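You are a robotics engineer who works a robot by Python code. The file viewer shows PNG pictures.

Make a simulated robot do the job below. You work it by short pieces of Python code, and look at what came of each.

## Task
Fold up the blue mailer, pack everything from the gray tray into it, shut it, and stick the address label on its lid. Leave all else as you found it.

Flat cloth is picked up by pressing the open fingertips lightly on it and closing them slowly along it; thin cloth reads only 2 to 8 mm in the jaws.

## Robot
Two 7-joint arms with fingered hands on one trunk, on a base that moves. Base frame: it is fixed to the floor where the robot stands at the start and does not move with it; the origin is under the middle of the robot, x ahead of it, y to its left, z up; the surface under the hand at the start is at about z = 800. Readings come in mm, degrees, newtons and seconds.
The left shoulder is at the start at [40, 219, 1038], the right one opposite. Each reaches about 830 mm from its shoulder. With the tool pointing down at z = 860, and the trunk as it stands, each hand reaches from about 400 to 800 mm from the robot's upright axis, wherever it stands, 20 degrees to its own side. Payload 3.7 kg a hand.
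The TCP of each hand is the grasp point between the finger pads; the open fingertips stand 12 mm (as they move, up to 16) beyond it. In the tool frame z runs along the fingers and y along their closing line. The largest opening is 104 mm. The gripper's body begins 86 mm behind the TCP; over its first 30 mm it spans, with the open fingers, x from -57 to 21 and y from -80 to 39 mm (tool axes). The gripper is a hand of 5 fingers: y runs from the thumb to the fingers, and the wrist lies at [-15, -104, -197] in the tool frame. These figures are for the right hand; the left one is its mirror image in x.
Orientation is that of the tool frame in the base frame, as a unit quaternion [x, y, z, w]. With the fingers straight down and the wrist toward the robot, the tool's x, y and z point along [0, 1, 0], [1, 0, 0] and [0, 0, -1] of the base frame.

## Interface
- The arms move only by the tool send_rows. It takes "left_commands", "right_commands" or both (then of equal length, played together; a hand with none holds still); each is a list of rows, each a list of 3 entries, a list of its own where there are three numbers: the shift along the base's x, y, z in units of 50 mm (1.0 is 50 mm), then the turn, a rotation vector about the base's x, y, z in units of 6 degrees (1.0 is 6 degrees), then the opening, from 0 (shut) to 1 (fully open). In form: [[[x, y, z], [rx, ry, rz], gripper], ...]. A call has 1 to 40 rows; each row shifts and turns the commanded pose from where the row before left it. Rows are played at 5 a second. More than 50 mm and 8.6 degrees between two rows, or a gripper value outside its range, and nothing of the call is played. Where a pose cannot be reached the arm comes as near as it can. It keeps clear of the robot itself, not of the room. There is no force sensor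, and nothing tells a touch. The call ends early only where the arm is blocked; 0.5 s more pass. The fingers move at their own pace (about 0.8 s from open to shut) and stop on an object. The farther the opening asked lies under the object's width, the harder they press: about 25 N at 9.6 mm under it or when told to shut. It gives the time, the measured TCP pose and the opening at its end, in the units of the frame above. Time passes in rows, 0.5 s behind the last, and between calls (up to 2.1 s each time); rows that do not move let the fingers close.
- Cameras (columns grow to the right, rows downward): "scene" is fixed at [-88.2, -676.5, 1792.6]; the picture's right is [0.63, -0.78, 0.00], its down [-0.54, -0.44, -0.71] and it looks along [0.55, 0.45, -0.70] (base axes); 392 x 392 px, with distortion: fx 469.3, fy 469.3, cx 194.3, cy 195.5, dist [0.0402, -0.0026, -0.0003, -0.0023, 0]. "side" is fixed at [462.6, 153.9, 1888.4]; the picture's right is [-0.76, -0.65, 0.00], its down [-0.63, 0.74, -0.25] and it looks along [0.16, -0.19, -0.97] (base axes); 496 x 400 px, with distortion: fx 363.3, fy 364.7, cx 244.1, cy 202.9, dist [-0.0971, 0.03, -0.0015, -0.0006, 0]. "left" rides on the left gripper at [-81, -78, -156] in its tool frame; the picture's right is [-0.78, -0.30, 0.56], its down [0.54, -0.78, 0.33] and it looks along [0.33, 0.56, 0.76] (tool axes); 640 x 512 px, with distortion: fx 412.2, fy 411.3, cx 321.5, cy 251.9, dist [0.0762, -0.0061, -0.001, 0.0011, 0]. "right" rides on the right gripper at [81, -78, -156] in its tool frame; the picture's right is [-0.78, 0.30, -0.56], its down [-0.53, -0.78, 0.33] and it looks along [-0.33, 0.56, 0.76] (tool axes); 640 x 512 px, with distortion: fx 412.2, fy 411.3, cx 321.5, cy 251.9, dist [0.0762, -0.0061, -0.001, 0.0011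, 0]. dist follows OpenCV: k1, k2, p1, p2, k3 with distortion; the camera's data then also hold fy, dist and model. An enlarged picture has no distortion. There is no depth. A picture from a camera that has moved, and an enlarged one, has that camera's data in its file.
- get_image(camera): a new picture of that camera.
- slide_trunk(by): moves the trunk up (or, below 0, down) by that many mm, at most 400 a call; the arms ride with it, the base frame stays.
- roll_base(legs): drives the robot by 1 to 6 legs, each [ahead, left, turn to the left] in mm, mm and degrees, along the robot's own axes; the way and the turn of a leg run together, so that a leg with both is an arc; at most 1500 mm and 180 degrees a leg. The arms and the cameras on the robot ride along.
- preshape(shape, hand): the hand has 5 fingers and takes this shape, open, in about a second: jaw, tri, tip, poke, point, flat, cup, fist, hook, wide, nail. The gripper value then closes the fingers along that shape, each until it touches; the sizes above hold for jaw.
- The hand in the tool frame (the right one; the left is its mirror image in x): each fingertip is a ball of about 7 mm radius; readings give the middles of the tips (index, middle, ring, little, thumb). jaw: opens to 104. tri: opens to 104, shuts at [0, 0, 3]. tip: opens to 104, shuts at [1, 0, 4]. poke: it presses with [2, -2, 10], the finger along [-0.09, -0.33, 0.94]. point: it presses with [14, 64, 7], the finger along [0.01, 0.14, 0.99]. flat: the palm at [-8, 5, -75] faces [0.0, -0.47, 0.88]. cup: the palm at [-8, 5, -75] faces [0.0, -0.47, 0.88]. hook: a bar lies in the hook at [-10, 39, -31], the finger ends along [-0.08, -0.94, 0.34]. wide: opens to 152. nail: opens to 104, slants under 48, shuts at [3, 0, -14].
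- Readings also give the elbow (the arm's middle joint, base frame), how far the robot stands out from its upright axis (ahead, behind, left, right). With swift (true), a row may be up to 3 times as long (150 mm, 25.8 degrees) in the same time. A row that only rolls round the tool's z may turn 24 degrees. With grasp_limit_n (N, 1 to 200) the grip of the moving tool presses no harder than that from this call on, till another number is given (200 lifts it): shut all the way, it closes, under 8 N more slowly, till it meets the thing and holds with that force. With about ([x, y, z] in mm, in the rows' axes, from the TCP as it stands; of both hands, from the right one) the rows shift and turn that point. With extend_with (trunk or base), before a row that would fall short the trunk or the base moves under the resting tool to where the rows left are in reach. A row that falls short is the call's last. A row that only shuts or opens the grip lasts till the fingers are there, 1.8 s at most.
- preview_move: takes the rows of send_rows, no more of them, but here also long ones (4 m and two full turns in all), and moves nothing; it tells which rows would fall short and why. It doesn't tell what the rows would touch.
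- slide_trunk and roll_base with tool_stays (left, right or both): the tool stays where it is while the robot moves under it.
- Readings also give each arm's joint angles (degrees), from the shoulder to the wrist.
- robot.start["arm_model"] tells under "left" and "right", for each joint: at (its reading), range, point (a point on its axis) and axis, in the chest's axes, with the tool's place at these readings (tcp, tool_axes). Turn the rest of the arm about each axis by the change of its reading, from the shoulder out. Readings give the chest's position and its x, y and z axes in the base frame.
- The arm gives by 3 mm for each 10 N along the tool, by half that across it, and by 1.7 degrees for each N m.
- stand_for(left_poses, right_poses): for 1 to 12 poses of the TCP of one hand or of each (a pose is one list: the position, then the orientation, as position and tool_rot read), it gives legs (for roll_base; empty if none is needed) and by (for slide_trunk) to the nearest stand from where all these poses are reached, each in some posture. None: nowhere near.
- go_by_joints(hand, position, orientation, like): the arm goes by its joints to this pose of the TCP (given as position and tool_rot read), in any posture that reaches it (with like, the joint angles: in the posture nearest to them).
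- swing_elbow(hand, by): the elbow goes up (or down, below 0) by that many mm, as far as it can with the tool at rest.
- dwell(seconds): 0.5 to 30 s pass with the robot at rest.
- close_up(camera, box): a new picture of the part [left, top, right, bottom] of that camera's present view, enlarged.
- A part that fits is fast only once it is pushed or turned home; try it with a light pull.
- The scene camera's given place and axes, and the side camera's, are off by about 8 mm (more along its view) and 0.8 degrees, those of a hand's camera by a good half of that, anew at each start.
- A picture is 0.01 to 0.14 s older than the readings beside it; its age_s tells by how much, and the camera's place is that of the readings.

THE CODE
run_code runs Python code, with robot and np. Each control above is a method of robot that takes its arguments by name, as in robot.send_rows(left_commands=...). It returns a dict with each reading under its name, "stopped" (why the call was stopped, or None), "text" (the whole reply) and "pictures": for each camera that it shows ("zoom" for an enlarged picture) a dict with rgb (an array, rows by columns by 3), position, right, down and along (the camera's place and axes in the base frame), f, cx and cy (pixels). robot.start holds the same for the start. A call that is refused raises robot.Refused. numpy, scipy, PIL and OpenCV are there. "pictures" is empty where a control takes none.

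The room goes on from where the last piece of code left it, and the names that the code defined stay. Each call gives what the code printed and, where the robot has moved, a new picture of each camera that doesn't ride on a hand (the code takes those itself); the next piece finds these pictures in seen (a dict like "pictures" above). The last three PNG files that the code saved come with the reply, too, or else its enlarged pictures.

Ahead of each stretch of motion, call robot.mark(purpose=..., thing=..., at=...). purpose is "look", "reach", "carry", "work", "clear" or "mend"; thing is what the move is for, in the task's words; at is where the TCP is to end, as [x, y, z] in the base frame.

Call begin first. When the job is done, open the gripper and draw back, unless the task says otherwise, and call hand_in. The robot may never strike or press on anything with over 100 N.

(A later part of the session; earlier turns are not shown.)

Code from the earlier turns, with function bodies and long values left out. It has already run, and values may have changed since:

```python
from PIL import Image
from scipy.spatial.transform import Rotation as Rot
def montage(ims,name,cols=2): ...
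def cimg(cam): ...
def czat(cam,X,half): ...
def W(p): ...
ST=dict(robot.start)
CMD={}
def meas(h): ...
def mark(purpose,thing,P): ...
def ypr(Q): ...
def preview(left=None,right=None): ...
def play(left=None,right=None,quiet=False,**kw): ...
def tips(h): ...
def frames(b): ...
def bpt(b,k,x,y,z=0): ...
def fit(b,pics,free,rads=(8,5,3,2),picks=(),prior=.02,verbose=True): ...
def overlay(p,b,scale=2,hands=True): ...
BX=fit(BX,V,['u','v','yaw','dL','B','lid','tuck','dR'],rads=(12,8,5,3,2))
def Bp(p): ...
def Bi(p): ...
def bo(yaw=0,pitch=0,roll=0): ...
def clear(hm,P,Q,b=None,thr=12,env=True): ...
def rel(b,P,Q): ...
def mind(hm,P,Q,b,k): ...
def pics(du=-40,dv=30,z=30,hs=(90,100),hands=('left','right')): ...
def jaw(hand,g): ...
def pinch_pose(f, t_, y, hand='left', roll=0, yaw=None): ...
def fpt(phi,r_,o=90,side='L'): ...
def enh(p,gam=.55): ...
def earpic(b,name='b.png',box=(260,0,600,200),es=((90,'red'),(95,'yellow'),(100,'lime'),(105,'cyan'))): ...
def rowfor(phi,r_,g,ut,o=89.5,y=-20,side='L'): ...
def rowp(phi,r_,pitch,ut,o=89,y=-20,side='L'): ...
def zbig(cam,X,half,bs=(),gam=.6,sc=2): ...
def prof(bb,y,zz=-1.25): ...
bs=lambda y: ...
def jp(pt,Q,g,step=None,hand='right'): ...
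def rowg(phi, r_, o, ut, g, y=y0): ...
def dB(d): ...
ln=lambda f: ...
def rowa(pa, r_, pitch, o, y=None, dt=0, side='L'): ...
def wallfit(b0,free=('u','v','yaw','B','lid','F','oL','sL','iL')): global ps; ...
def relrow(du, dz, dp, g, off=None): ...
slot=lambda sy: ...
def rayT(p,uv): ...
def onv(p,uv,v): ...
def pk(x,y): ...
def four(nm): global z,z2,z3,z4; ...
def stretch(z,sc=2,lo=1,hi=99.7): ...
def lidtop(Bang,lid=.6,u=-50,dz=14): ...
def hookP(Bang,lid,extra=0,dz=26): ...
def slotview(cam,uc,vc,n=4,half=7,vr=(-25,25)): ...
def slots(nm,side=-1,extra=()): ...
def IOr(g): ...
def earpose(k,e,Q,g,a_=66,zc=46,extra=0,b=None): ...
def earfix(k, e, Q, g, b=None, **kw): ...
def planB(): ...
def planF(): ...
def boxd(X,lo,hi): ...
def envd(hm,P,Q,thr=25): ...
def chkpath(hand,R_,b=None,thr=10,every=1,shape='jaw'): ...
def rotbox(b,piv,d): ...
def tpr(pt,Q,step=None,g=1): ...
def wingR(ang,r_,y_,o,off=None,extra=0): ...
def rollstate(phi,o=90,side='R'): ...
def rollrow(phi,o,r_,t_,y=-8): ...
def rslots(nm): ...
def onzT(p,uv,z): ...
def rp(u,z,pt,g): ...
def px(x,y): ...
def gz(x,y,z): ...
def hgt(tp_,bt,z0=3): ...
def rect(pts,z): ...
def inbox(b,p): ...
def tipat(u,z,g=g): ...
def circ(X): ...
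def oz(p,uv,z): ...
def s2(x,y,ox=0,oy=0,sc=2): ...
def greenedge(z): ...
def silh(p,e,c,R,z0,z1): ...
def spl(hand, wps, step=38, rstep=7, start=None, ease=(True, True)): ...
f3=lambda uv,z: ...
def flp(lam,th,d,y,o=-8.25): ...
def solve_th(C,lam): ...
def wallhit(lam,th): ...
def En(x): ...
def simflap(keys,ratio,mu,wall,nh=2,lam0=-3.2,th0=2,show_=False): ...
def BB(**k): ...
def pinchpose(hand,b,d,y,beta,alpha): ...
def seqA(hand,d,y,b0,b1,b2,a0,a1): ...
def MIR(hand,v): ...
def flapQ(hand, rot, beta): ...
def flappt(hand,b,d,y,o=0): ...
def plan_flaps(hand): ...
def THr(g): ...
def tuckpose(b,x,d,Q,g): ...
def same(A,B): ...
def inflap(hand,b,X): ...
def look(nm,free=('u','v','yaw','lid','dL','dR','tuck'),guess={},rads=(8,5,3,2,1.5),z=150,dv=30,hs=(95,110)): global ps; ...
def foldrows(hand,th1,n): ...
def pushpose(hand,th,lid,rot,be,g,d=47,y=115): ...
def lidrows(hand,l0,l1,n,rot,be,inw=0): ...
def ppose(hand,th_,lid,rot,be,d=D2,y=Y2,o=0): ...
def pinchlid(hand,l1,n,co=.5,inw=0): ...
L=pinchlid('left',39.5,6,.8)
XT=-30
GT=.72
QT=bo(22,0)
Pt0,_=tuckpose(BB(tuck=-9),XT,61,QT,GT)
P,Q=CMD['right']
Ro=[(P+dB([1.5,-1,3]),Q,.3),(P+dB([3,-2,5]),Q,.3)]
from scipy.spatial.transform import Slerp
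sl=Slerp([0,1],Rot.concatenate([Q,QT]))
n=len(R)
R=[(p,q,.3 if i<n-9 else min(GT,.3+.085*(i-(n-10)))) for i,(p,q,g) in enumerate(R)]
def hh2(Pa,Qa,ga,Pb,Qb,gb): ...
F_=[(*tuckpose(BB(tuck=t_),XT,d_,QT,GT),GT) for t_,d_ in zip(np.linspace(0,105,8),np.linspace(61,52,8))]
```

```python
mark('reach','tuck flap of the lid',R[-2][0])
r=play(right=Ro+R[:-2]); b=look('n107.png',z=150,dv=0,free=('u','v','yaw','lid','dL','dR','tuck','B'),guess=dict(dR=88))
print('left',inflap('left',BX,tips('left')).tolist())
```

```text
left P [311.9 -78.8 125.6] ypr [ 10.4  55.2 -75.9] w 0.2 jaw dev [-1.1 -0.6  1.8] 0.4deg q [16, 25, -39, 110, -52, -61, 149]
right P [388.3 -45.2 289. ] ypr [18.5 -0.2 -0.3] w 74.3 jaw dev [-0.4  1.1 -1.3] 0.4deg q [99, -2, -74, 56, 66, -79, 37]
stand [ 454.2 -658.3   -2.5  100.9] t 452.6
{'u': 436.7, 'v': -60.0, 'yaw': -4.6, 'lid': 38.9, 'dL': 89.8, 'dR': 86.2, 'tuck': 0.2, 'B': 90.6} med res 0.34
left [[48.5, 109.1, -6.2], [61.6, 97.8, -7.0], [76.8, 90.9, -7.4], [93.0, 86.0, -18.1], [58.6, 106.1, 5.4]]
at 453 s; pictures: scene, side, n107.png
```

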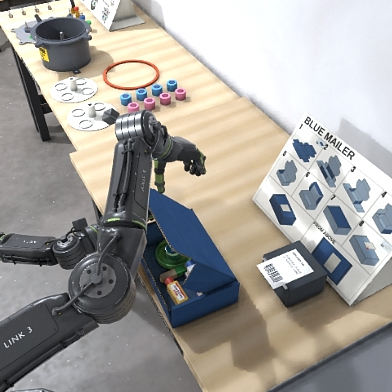

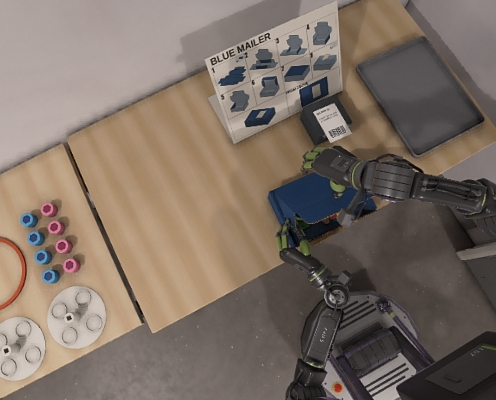

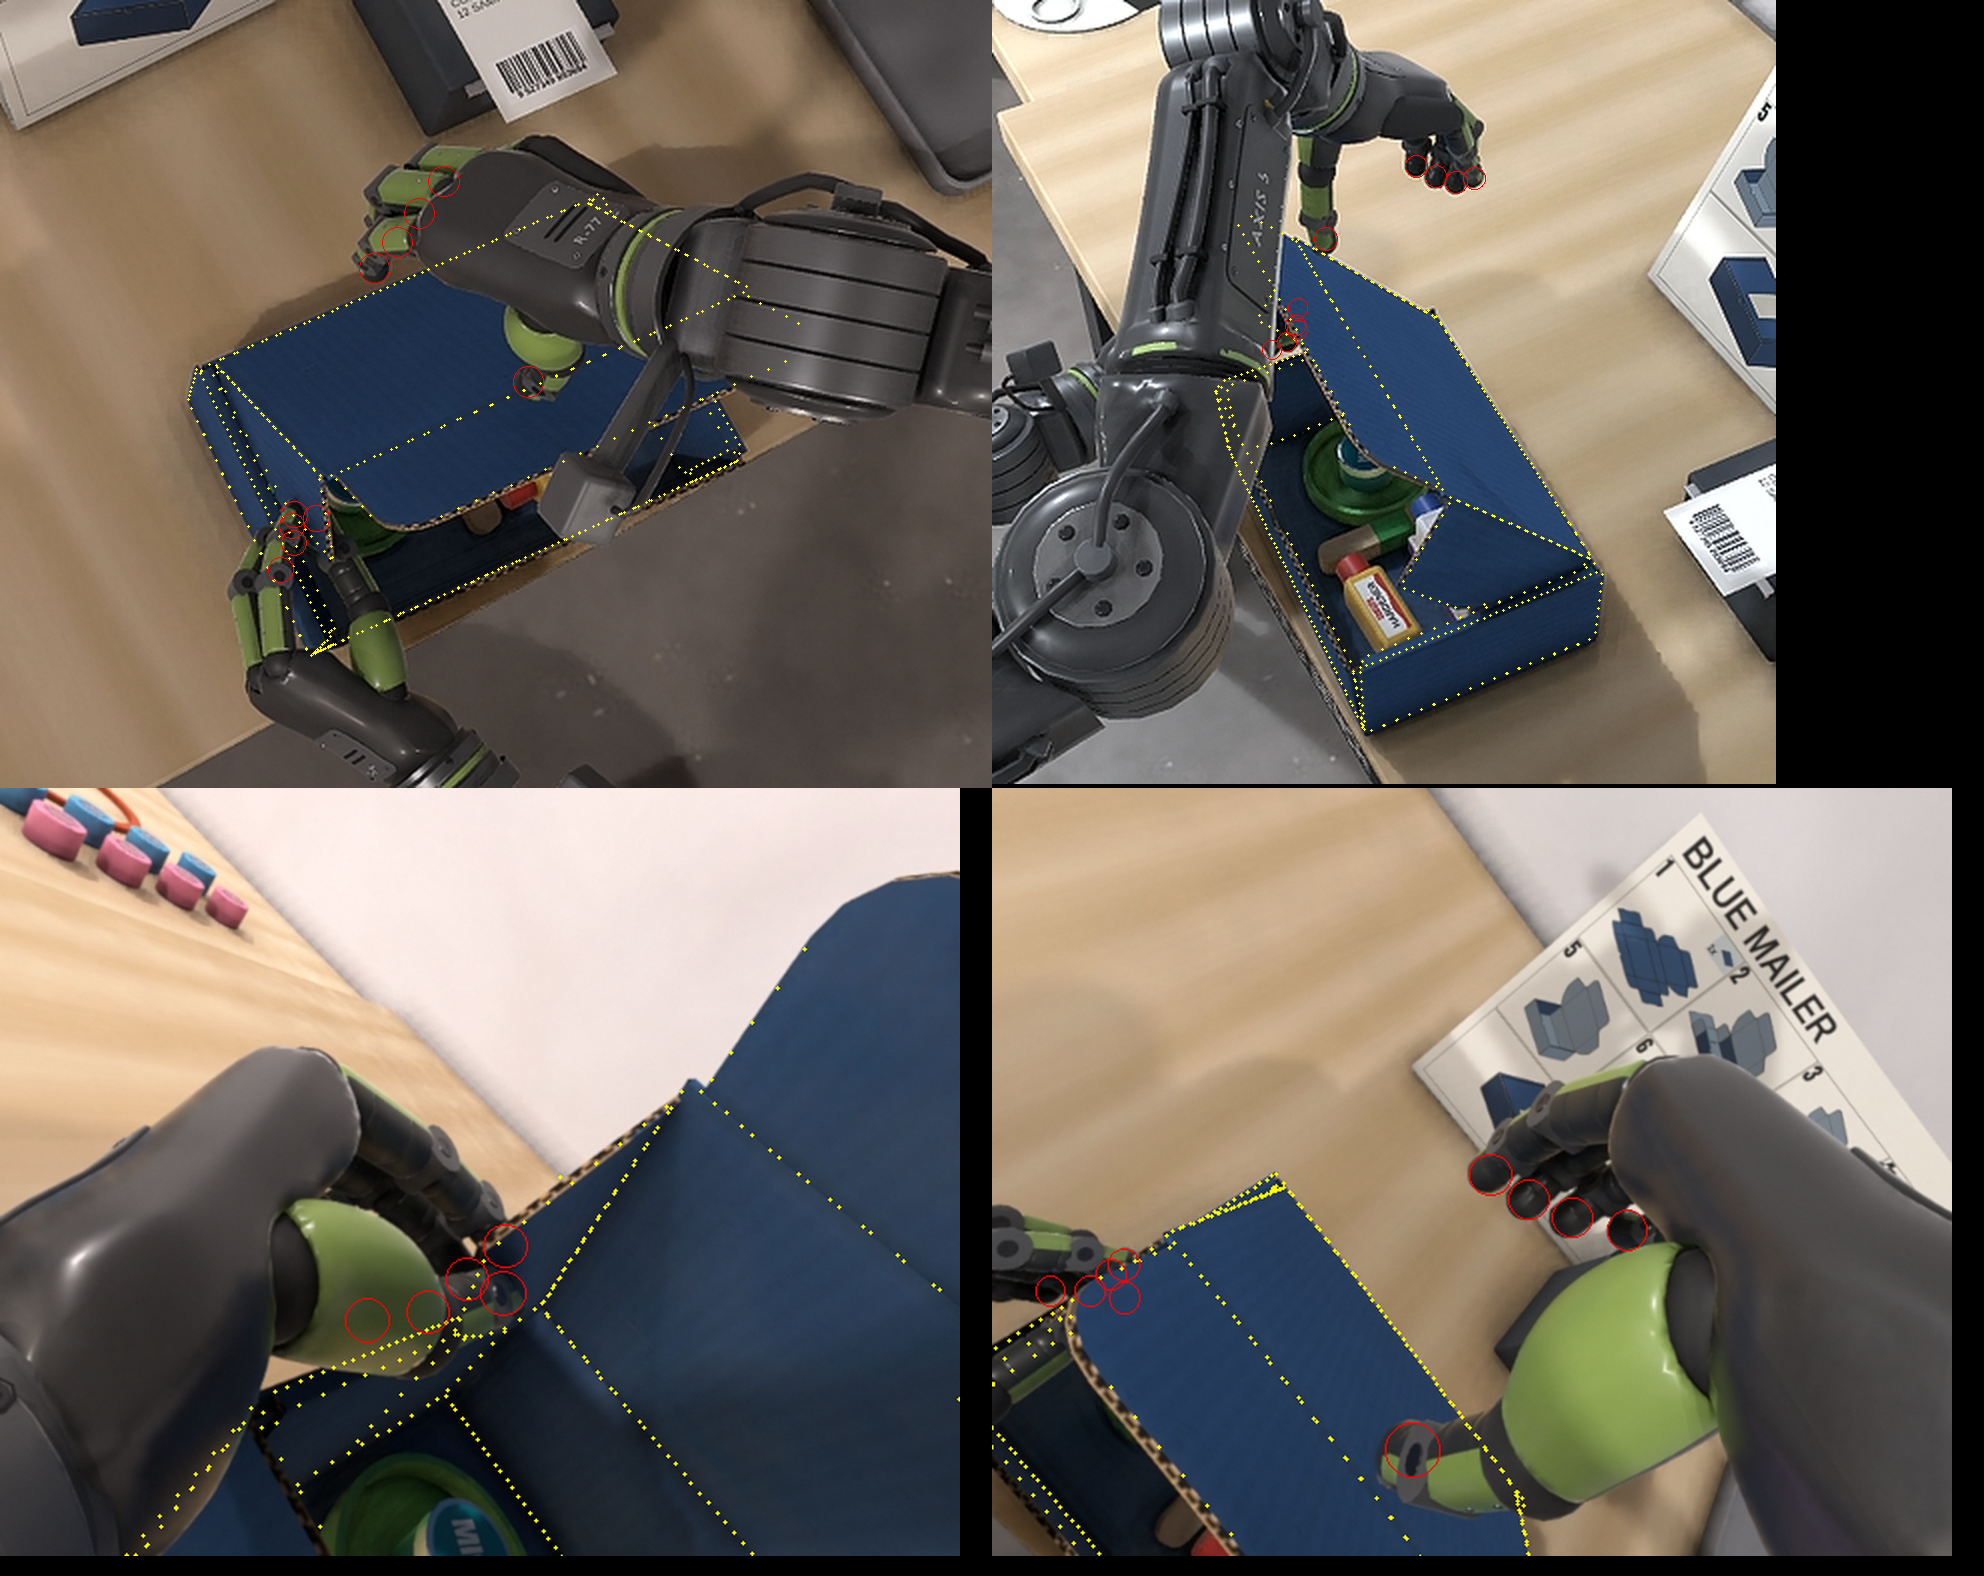

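```python
XT=-35
def tuckrows(t0,t1,d0,d1,n,Q=None,g=None): return [(*tuckpose(BB(tuck=t_),XT,d_,Q or QT,g or GT),g or GT) for t_,d_ in zip(np.linspace(t0,t1,n+1),np.linspace(d0,d1,n+1))]
R=[(*tuckpose(BB(tuck=-10),XT,64,QT,GT),GT)]+tuckrows(0,58,61,58,5)
pv=preview(right=R)
mark('work','tuck flap of the lid',R[-1][0])
r=play(right=R); b=look('n108.png',z=150,dv=0,free=('u','v','yaw','lid','dL','dR','tuck','B'),guess=dict(tuck=52),rads=(10,6,4,3,2,1.5))
def intuck(X): R_,t=frames(BX)['tuck']; return (((np.array(X)-t)@R_)-[0,331,0]).round(1)
print('left',inflap('left',BX,tips('left')).tolist(),'thumb',intuck(tips('right')[4]),ST['right_fingertips'][4])
```

```text
preview 7 every row is in reach
right fingertips at the last pose, as now bent (base frame): [[487.0, -123.0, 1009.0], [486.0, -140.0, 1009.0], [486.0, -156.0, 1013.0], [485.0, -171.0, 1026.0], [397.0, -125.0, 1010.0]]
left P [311.4 -79.3 123.7] ypr [ 11.3  54.2 -75.8] w 0.2 jaw dev [-1.6 -1.1 -0.1] 0.5deg q [16, 25, -39, 111, -51, -61, 148]
right P [380.5 -94.7 214.6] ypr [18.3 -0.3 -0.2] w 76.1 jaw dev [-0.5 -0.5  2. ] 0.4deg q [92, 4, -77, 76, 60, -80, 51]
stand [ 454.2 -658.3   -2.5   92.9] t 454.5
{'u': 440.1, 'v': -59.2, 'yaw': -5.9, 'lid': 45.3, 'dL': 89.1, 'dR': -342.8, 'tuck': 41.0, 'B': 89.2} med res 0.35
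left [[46.8, 116.9, -6.2], [58.7, 106.2, -8.6], [75.0, 100.5, -9.5], [91.8, 97.2, -19.8], [56.2, 114.0, 5.1]] thumb [-36.4  54.8  -9.6] [0.0, -46.8, 2.7]
at 454 s; pictures: scene, side, n108.png
```

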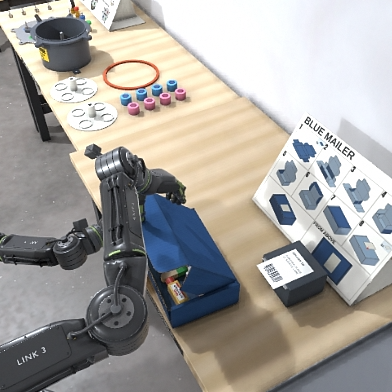

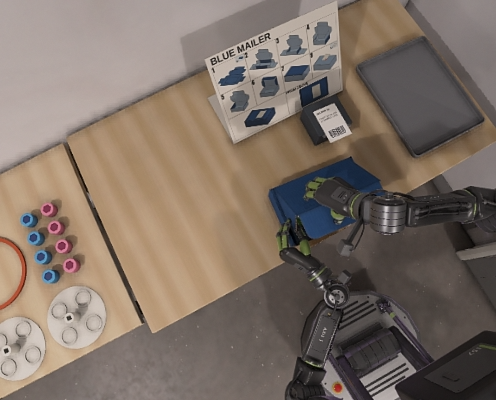

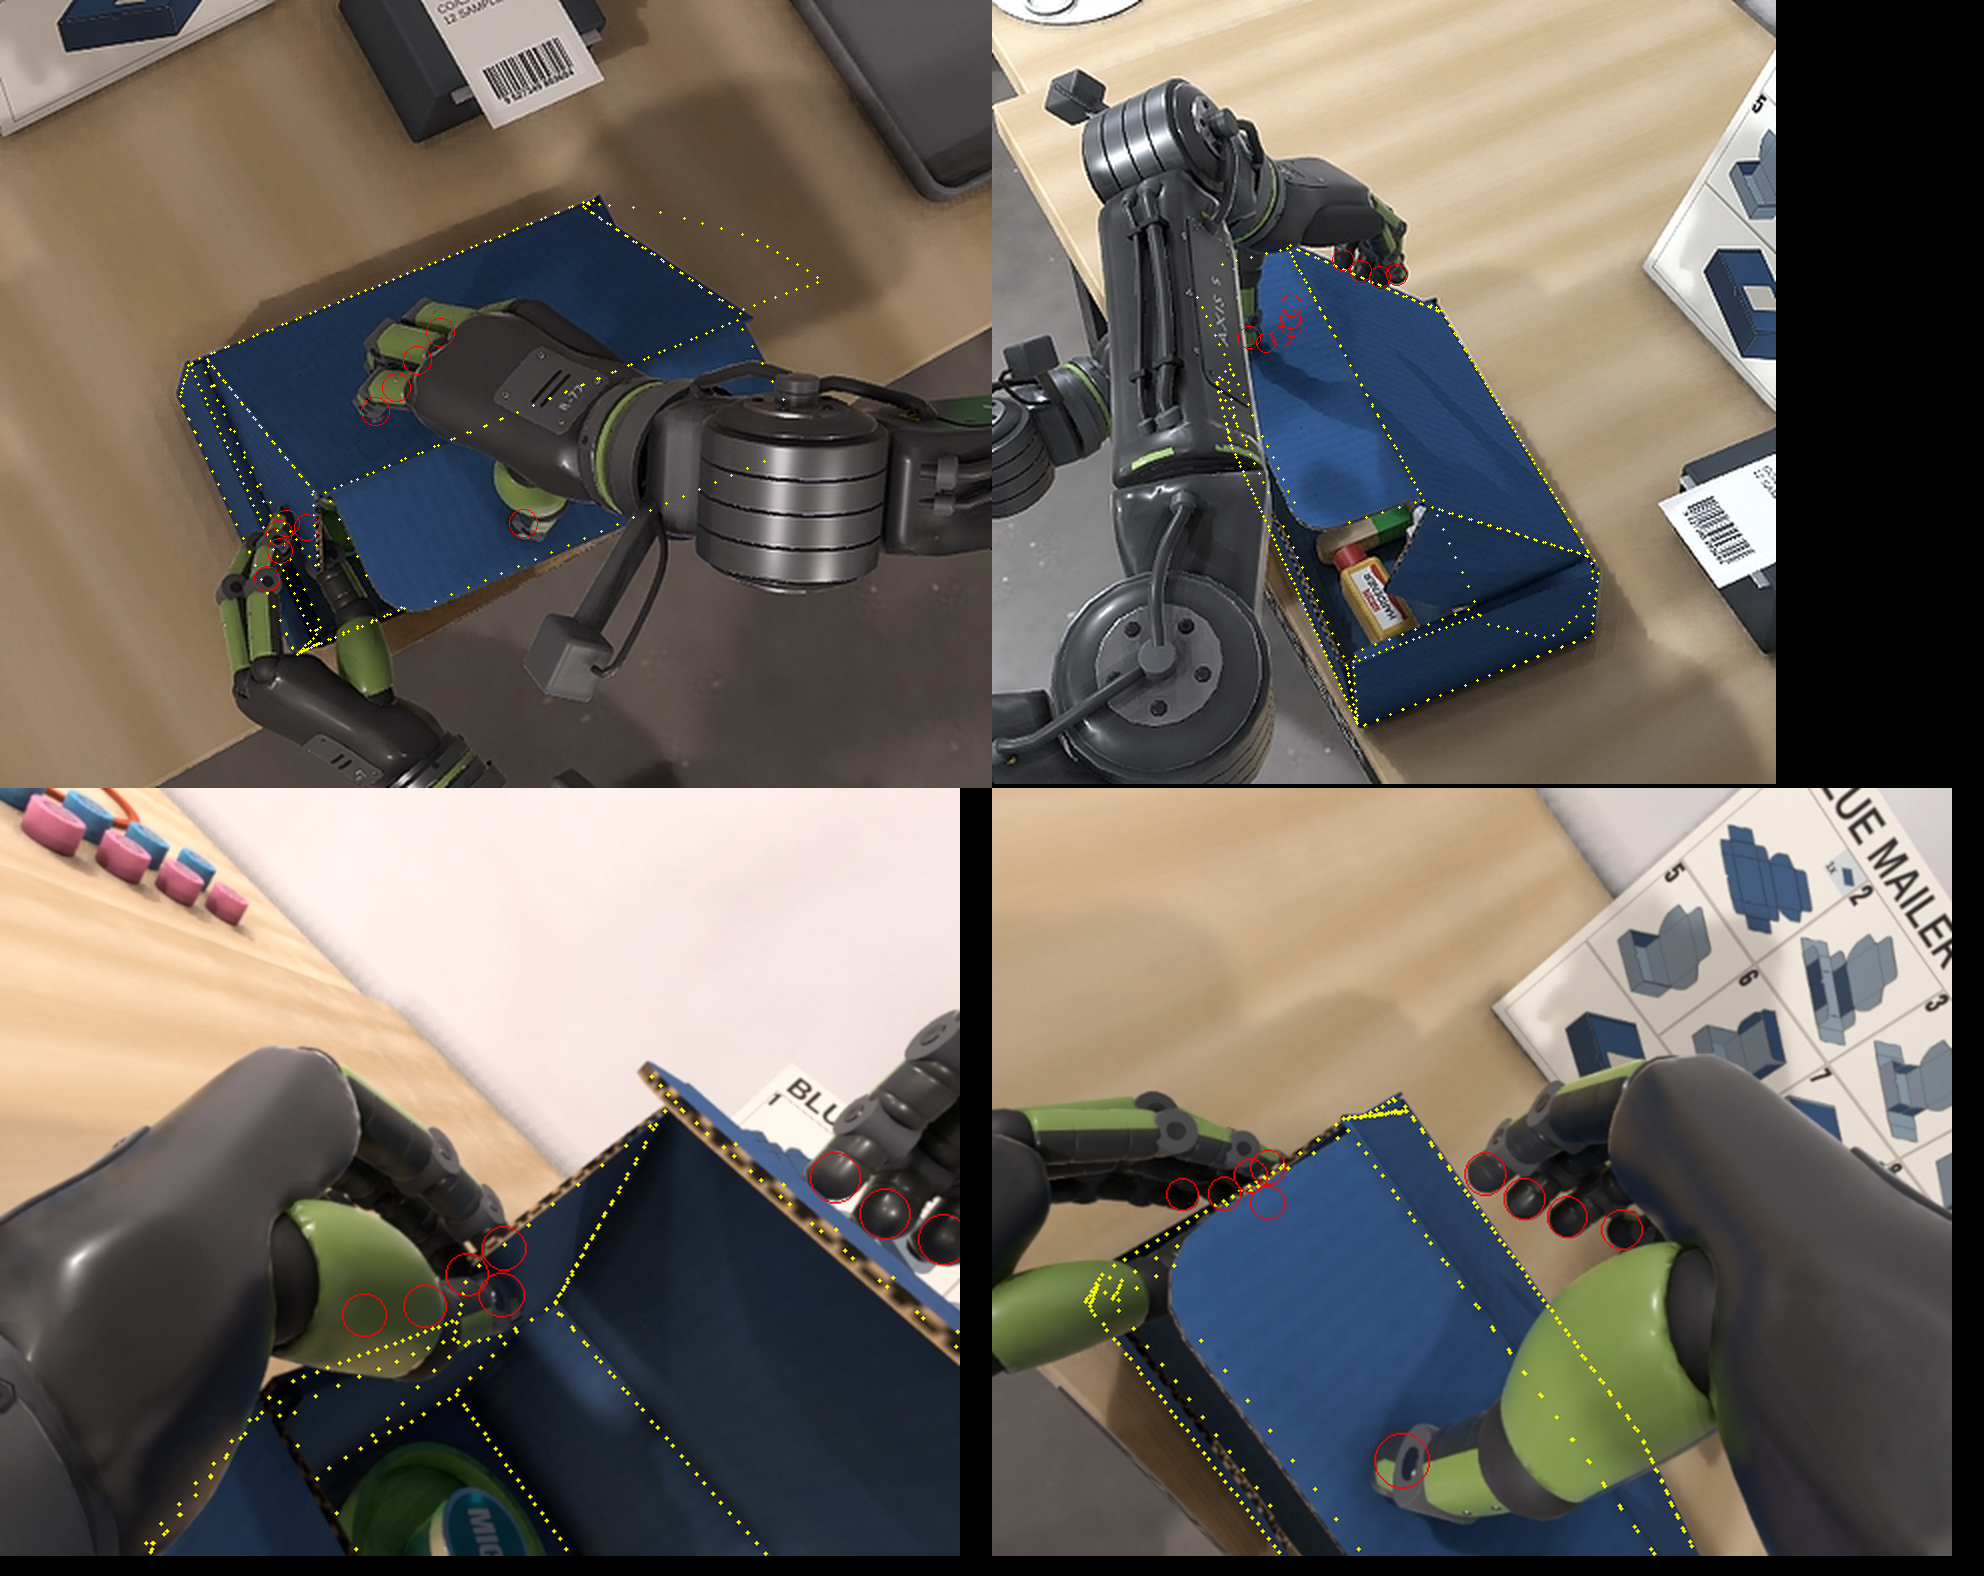

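```python
BX['dR']=86
def tuckarc(l0,l1,t0,t1,d0,d1,n,Q=None,g=None,x=None):
    return [(*tuckpose(BB(lid=l_,tuck=t_),XT if x is None else x,d_,Q or QT,g or GT),g or GT) for l_,t_,d_ in list(zip(np.linspace(l0,l1,n+1),np.linspace(t0,t1,n+1),np.linspace(d0,d1,n+1)))[1:]]
R=tuckarc(45.3,47.5,44,84,55,54,4,x=-38)
print(Bi(CMD['right'][0]).round(1),[Bi(p).round(1) for p,q,g in R],clear(jaw('right',GT),R[-1][0],QT,BB(lid=47.5,tuck=84),thr=14),[round(mind(jaw('left',.03),*meas('left'),BB(lid=l_,tuck=t_),'tuck')[0]) for l_,t_ in ((47,84),(49,95),(49,106))])
r=play(right=R); b=look('n109.png',z=130,dv=-10,free=('u','v','yaw','lid','tuck','B'),guess=dict(lid=47.5,tuck=80),rads=(10,6,4,3,2,1.5))
print('left',inflap('left',BX,tips('left')).tolist(),'thumb',intuck(tips('right')[4]),ST['right_fingertips'][4])
```

```text
[-55.2 -40.9 212.6] [array([-56.7, -45.6, 200.9]), array([-56.7, -45.7, 189.6]), array([-56.7, -44. , 178.8]), array([-56.7, -40.5, 168.6])] ['index/lid- -7', 'middle/lid- -2', 'ring/lid- 6', 'thumb/tuck- -0'] [9, -2, -4]
left P [310.3 -77.8 121.3] ypr [ 12.6  53.  -75.7] w 0.2 jaw dev [-2.7  0.4 -2.5] 0.7deg q [16, 25, -39, 111, -51, -61, 148]
right P [379.5 -93.2 176.7] ypr [18.4  0.9 -0.1] w 74.4 jaw dev [-0.   0.5  8.1] 0.9deg q [89, 5, -80, 78, 57, -76, 54]
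stand [ 454.2 -658.3   -2.5   90.4] t 455.8
{'u': 438.1, 'v': -59.7, 'yaw': -5.5, 'lid': 43.8, 'tuck': 78.6, 'B': 89.8} med res 0.29
left [[46.2, 112.2, -7.2], [58.7, 101.5, -9.7], [75.6, 95.1, -9.0], [92.4, 91.6, -19.4], [57.7, 108.8, 4.7]] thumb [-36.5  58.   -4.1] [-0.2, -45.6, 3.3]
at 456 s; pictures: scene, side, n109.png
```

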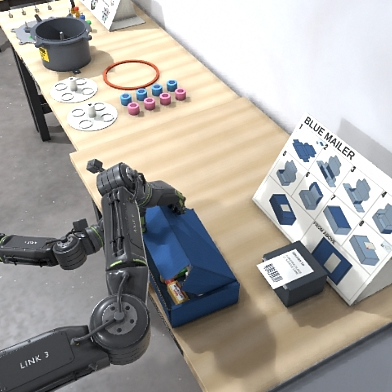

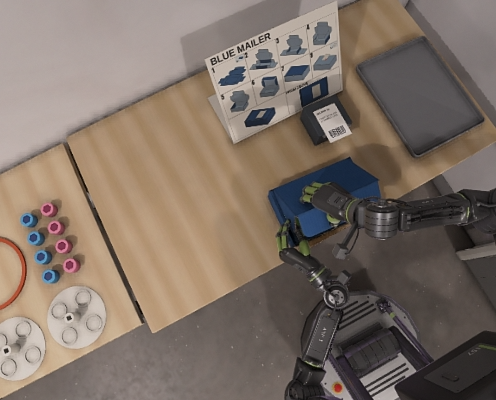

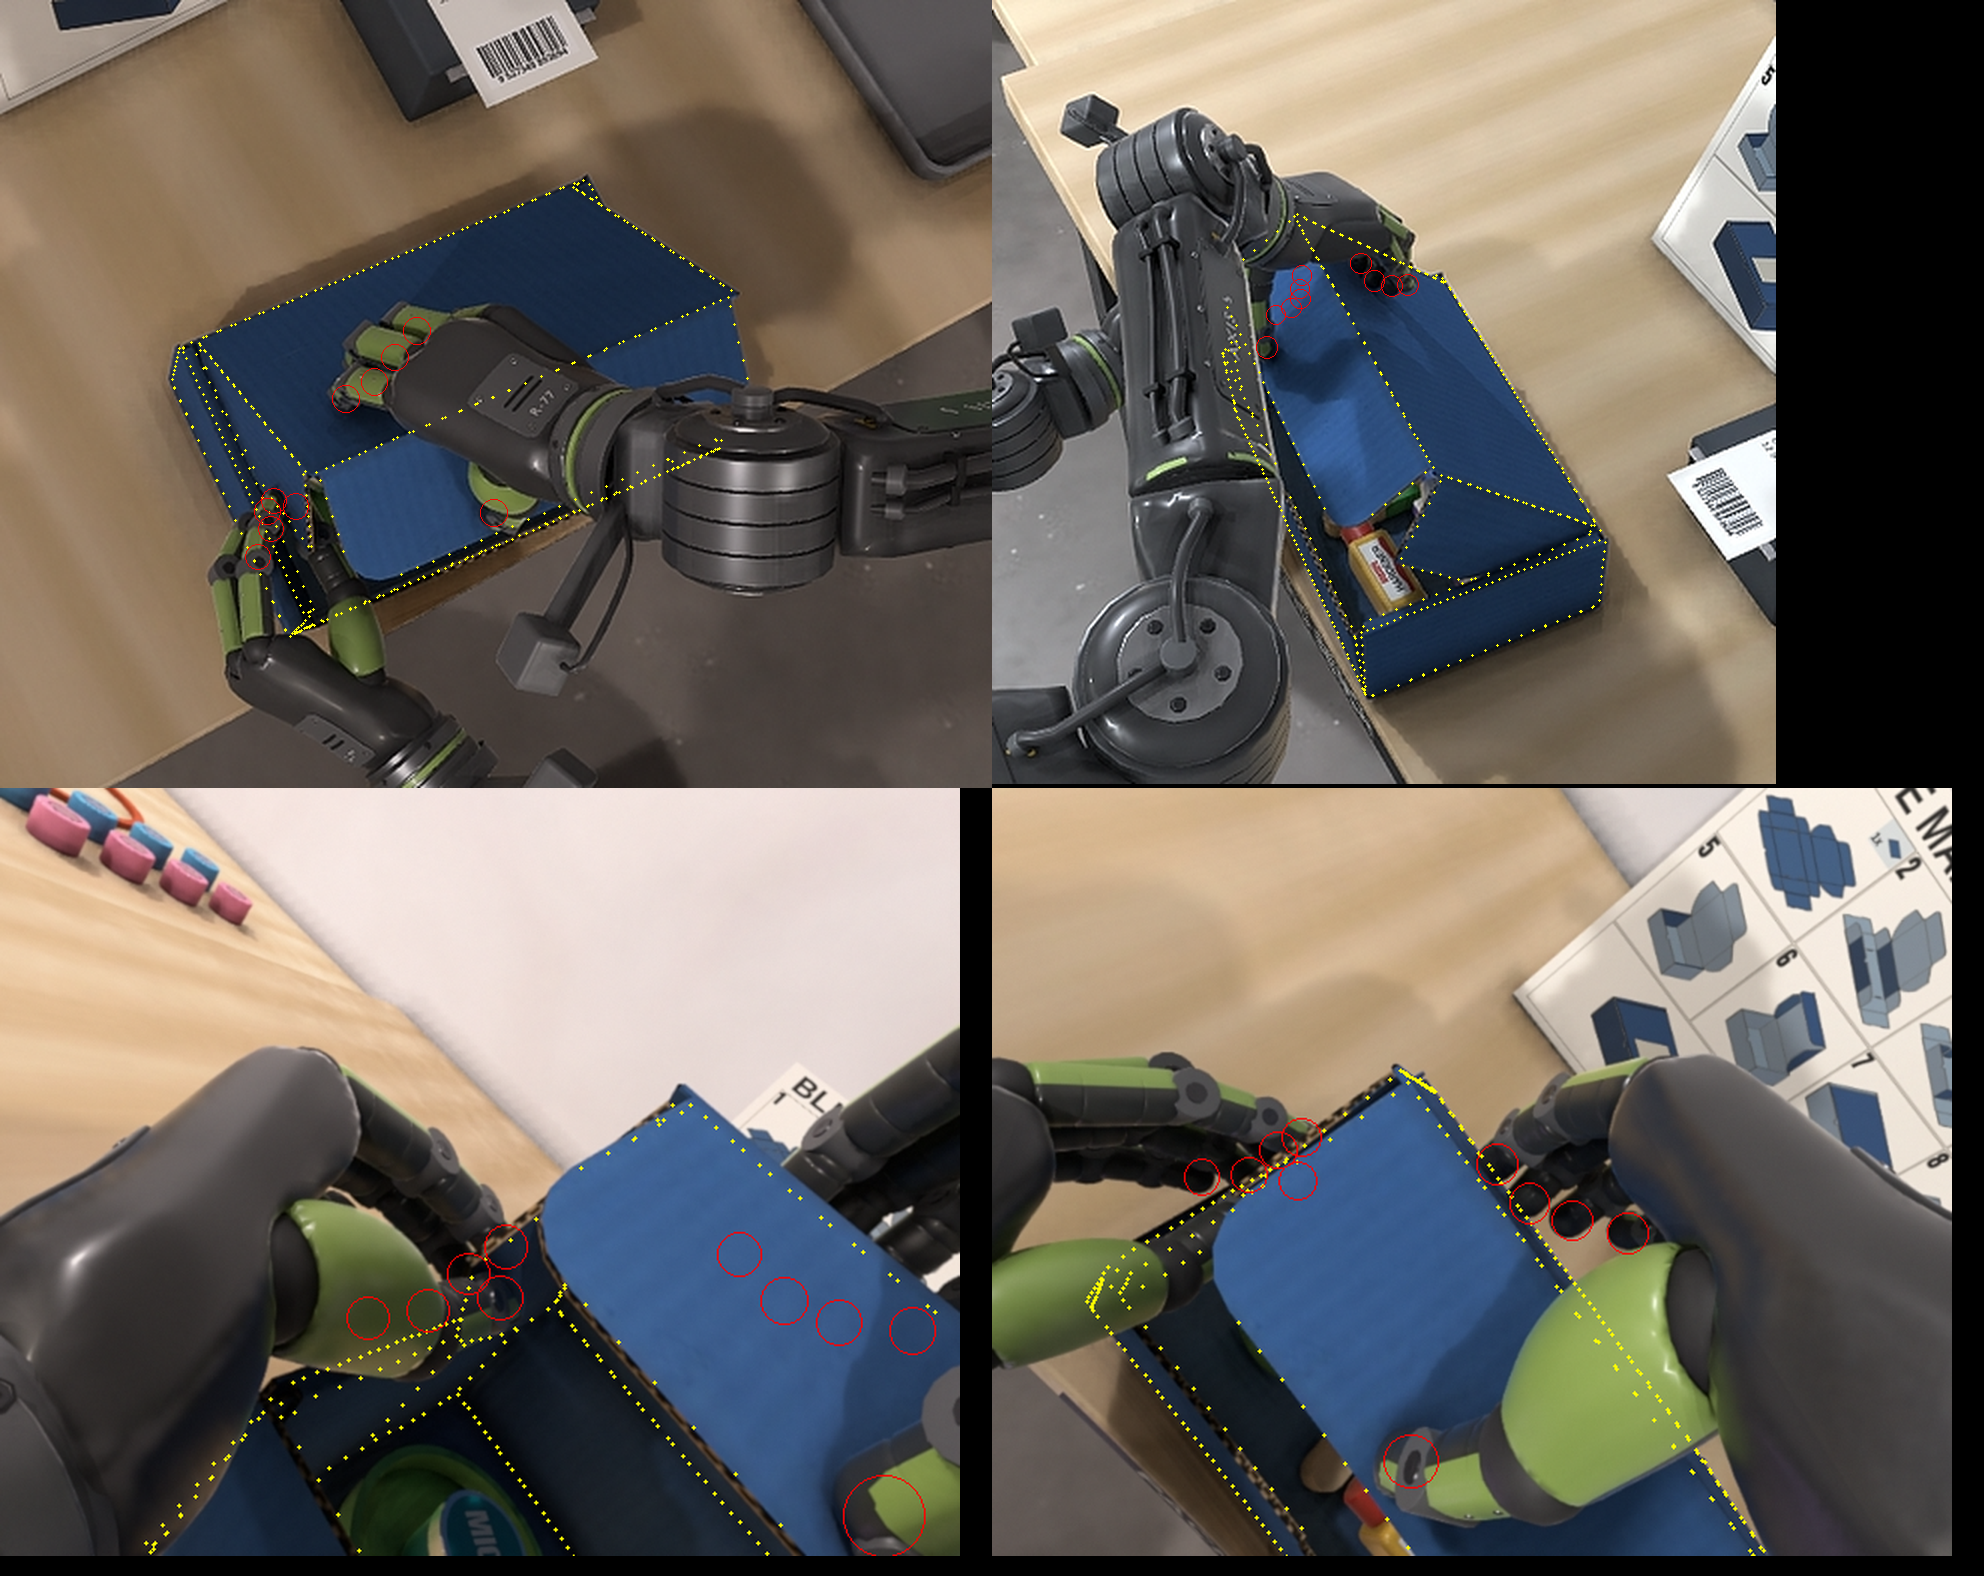

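```python
print(ST['right_fingertips'],ST['left_fingertips'])
ps=[czat('side',W(Bp([-40,-20,150])),60),czat('side',W(Bp([80,-20,150])),50),czat('scene',W(Bp([60,-10,130])),65),cimg('left'),cimg('right')]
for g0 in (dict(lid=44,tuck=78),dict(lid=46,tuck=72),dict(lid=47,tuck=76)):
    bb=fit(BB(**g0),ps,['u','v','yaw','lid','tuck','B','dL'],[4,3,2,1.5,1.2],prior=.1)
bb=fit(BB(lid=45.5,tuck=75),ps,['u','v','yaw','lid','tuck','B','dL'],[4,3,2,1.5,1.2],prior=.1)
montage([overlay(ps[0],bb,2),overlay(ps[2],bb,2),overlay(ps[3],bb,1).resize((960,768),Image.LANCZOS),overlay(ps[1],bb,2)],'n110.png',2)
R_,t=frames(bb)['lid']; print(((tips('right')-t)@R_-[0,163.5,0]).round(1)); R_,t=frames(bb)['tuck']; print(((tips('right')[4]-t)@R_-[0,331,0]).round(1))
print(clear(jaw('left',.03),*meas('left'),bb,thr=14,env=False))
```

```text
[[6.1, 49.3, 3.0], [-11.4, 44.6, 4.4], [-27.1, 45.3, -0.7], [-42.1, 45.7, -12.4], [-0.2, -45.6, 3.3]] [[-6.2, 6.9, 3.3], [10.3, 5.7, 3.3], [26.6, -0.5, -1.5], [43.4, 3.3, -11.7], [1.7, -8.0, 2.7]]
{'u': 438.4, 'v': -60.0, 'yaw': -5.5, 'lid': 44.2, 'tuck': 78.7, 'B': 89.5, 'dL': 88.2} med res 0.22
{'u': 438.4, 'v': -60.0, 'yaw': -5.5, 'lid': 44.2, 'tuck': 78.6, 'B': 89.5, 'dL': 88.2} med res 0.22
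{'u': 438.4, 'v': -60.0, 'yaw': -5.5, 'lid': 44.2, 'tuck': 78.4, 'B': 89.5, 'dL': 88.2} med res 0.20
{'u': 438.4, 'v': -60.0, 'yaw': -5.5, 'lid': 44.2, 'tuck': 78.7, 'B': 89.5, 'dL': 88.2} med res 0.22
[[-81.  126.4  -6.2]
 [-63.1 123.4  -7.3]
 [-49.  122.3 -15.8]
 [-35.4 126.4 -28.5]
 [-36.8 183.2  55.9]]
[-36.8  57.9  -4.4]
['ring/oL- 10', 'little/oL- 11', 'ring/sL- 10', 'little/sL- 11', 'index/dL- -0', 'middle/dL- 3', 'ring/dL- 10', 'thumb/dL+ -4']
at 456 s; pictures: n110.png
```

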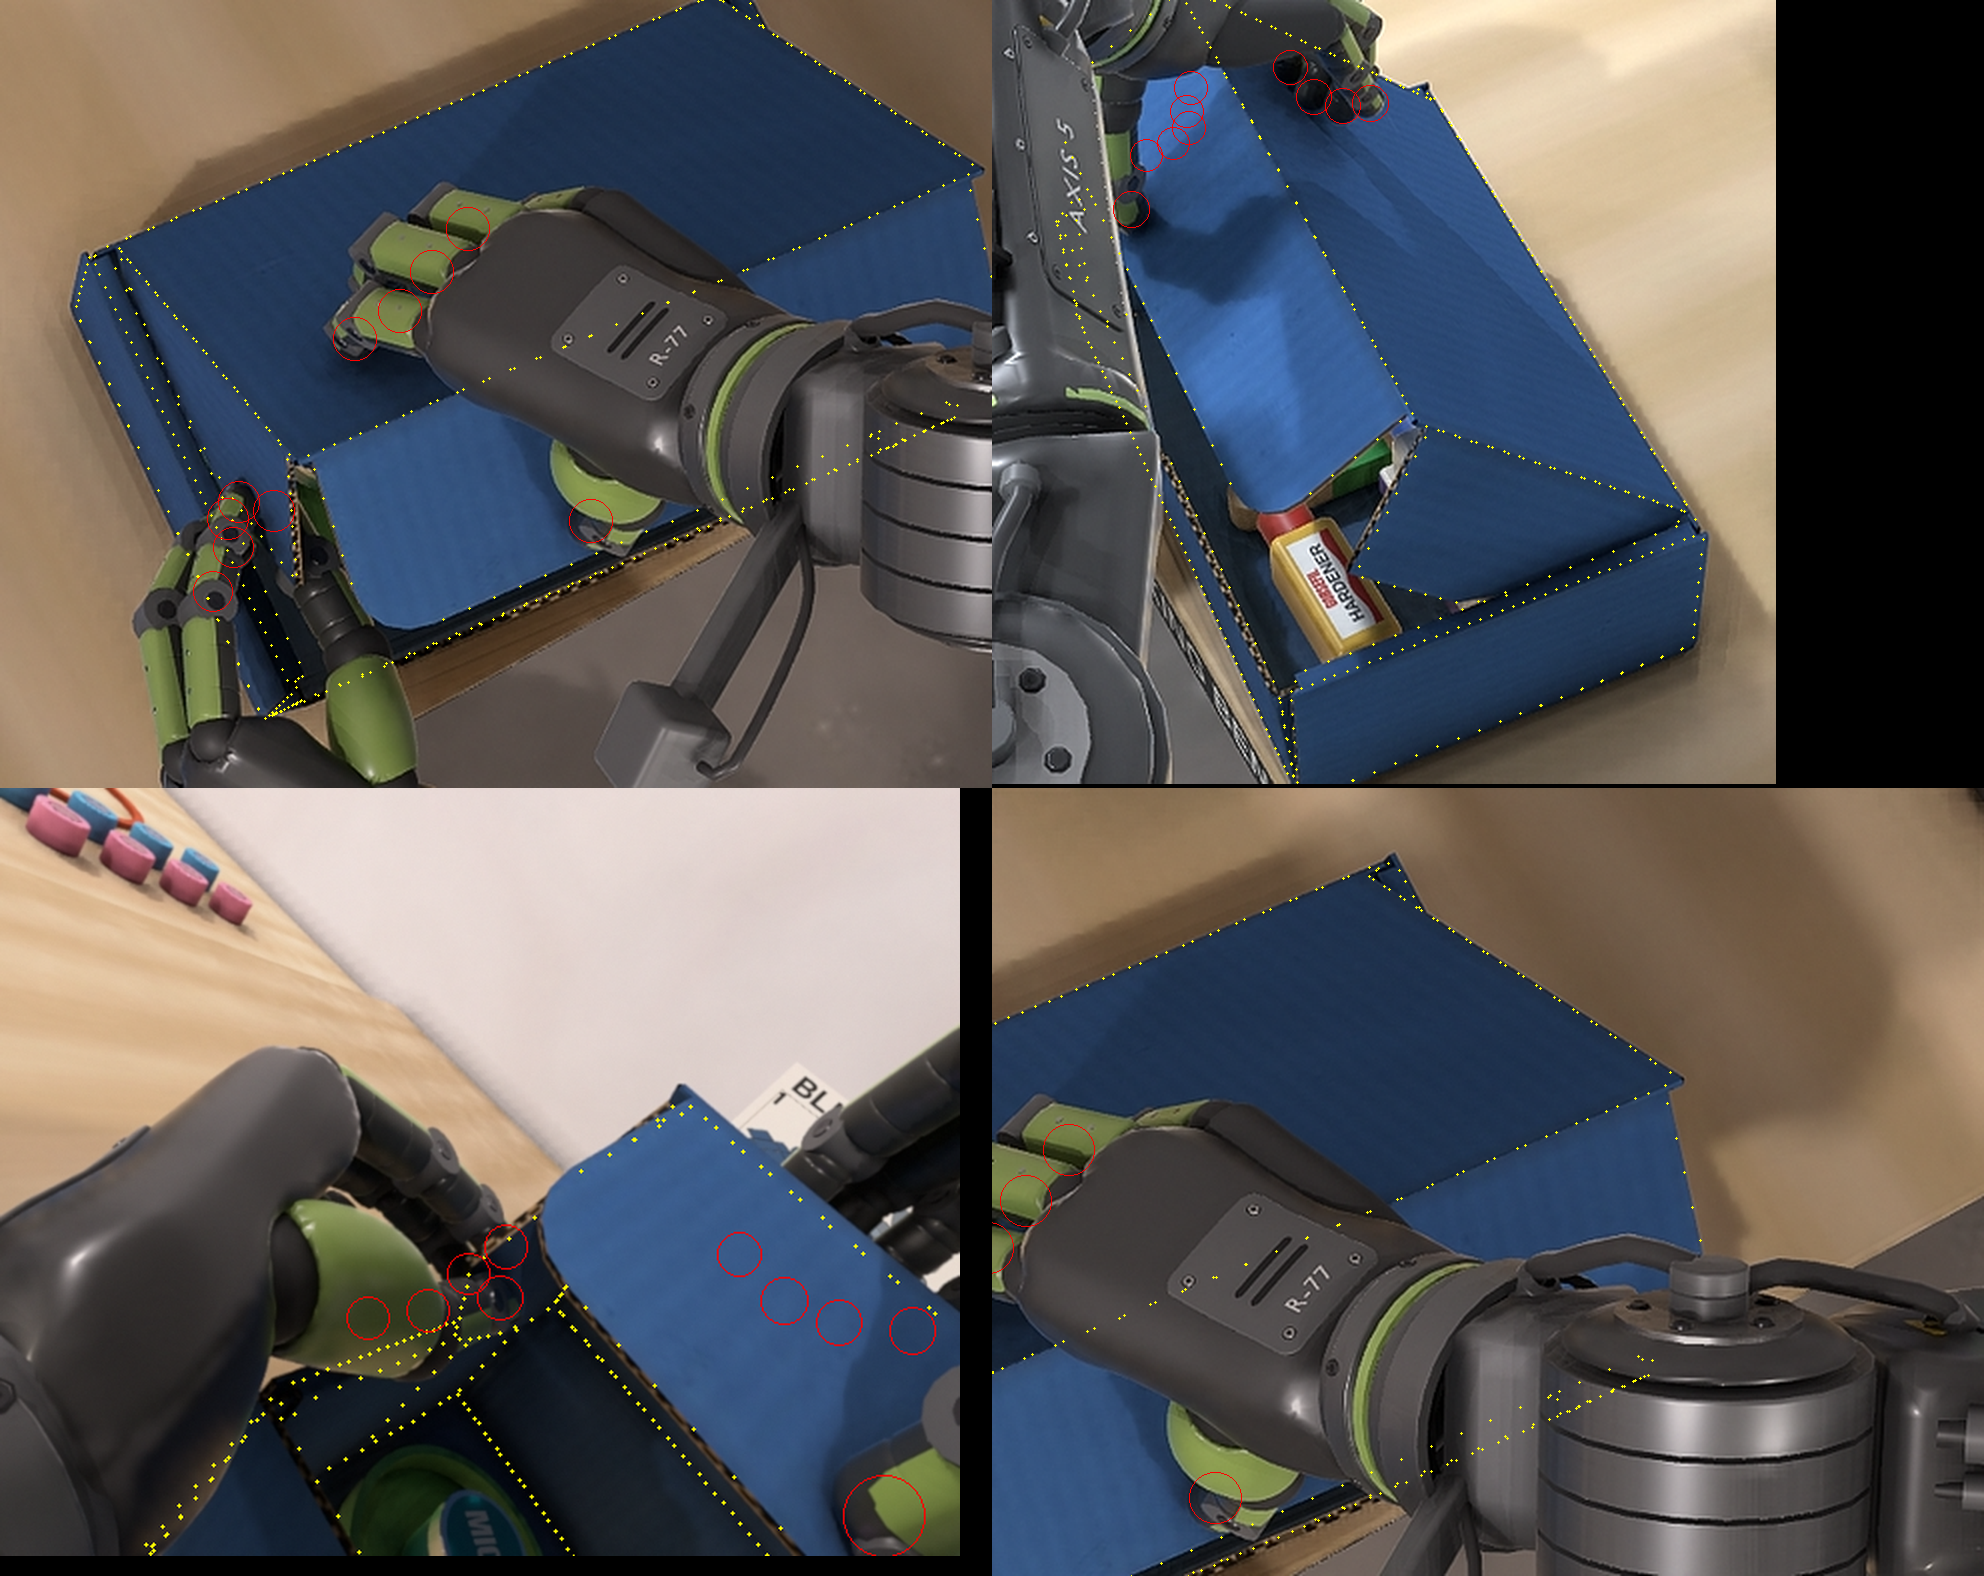

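```python
BX.update(bb)
im1,z1=zbig('scene',Bp([126,5,82]),16,sc=3,gam=.5); im2,z2=zbig('side',Bp([-126,15,85]),12,sc=2,gam=.5)
im3,z3=zbig('left',Bp([-122,5,80]),70,sc=1,gam=.5); im4,z4=zbig('right',Bp([-122,5,85]),80,sc=1,gam=.5)
im1.save('n111.png'); montage([im2,im3,im4],'n112.png',2)
b2=fit(dict(BX),[z1,ps[2]],['dR'],[3,2,1.5,1],prior=.05)
for k,s in (('dR',1),('dL',-1)):
    print(k,[Bi(bpt(b2,k,s*(121.5+d),163.5+y,-1.25)).round(1).tolist() for d,y in ((44.5,32.5),(56.5,50.5),(68.5,73.5))])
```

```text
{'dR': 86.4} med res 0.12
dR [[125.5, 32.2, 71.6], [126.3, 11.1, 76.4], [127.0, -13.4, 84.8]]
dL [[-124.1, 32.1, 71.6], [-124.5, 11.0, 76.3], [-124.9, -13.5, 84.7]]
at 456 s; pictures: n111.png, n112.png
```

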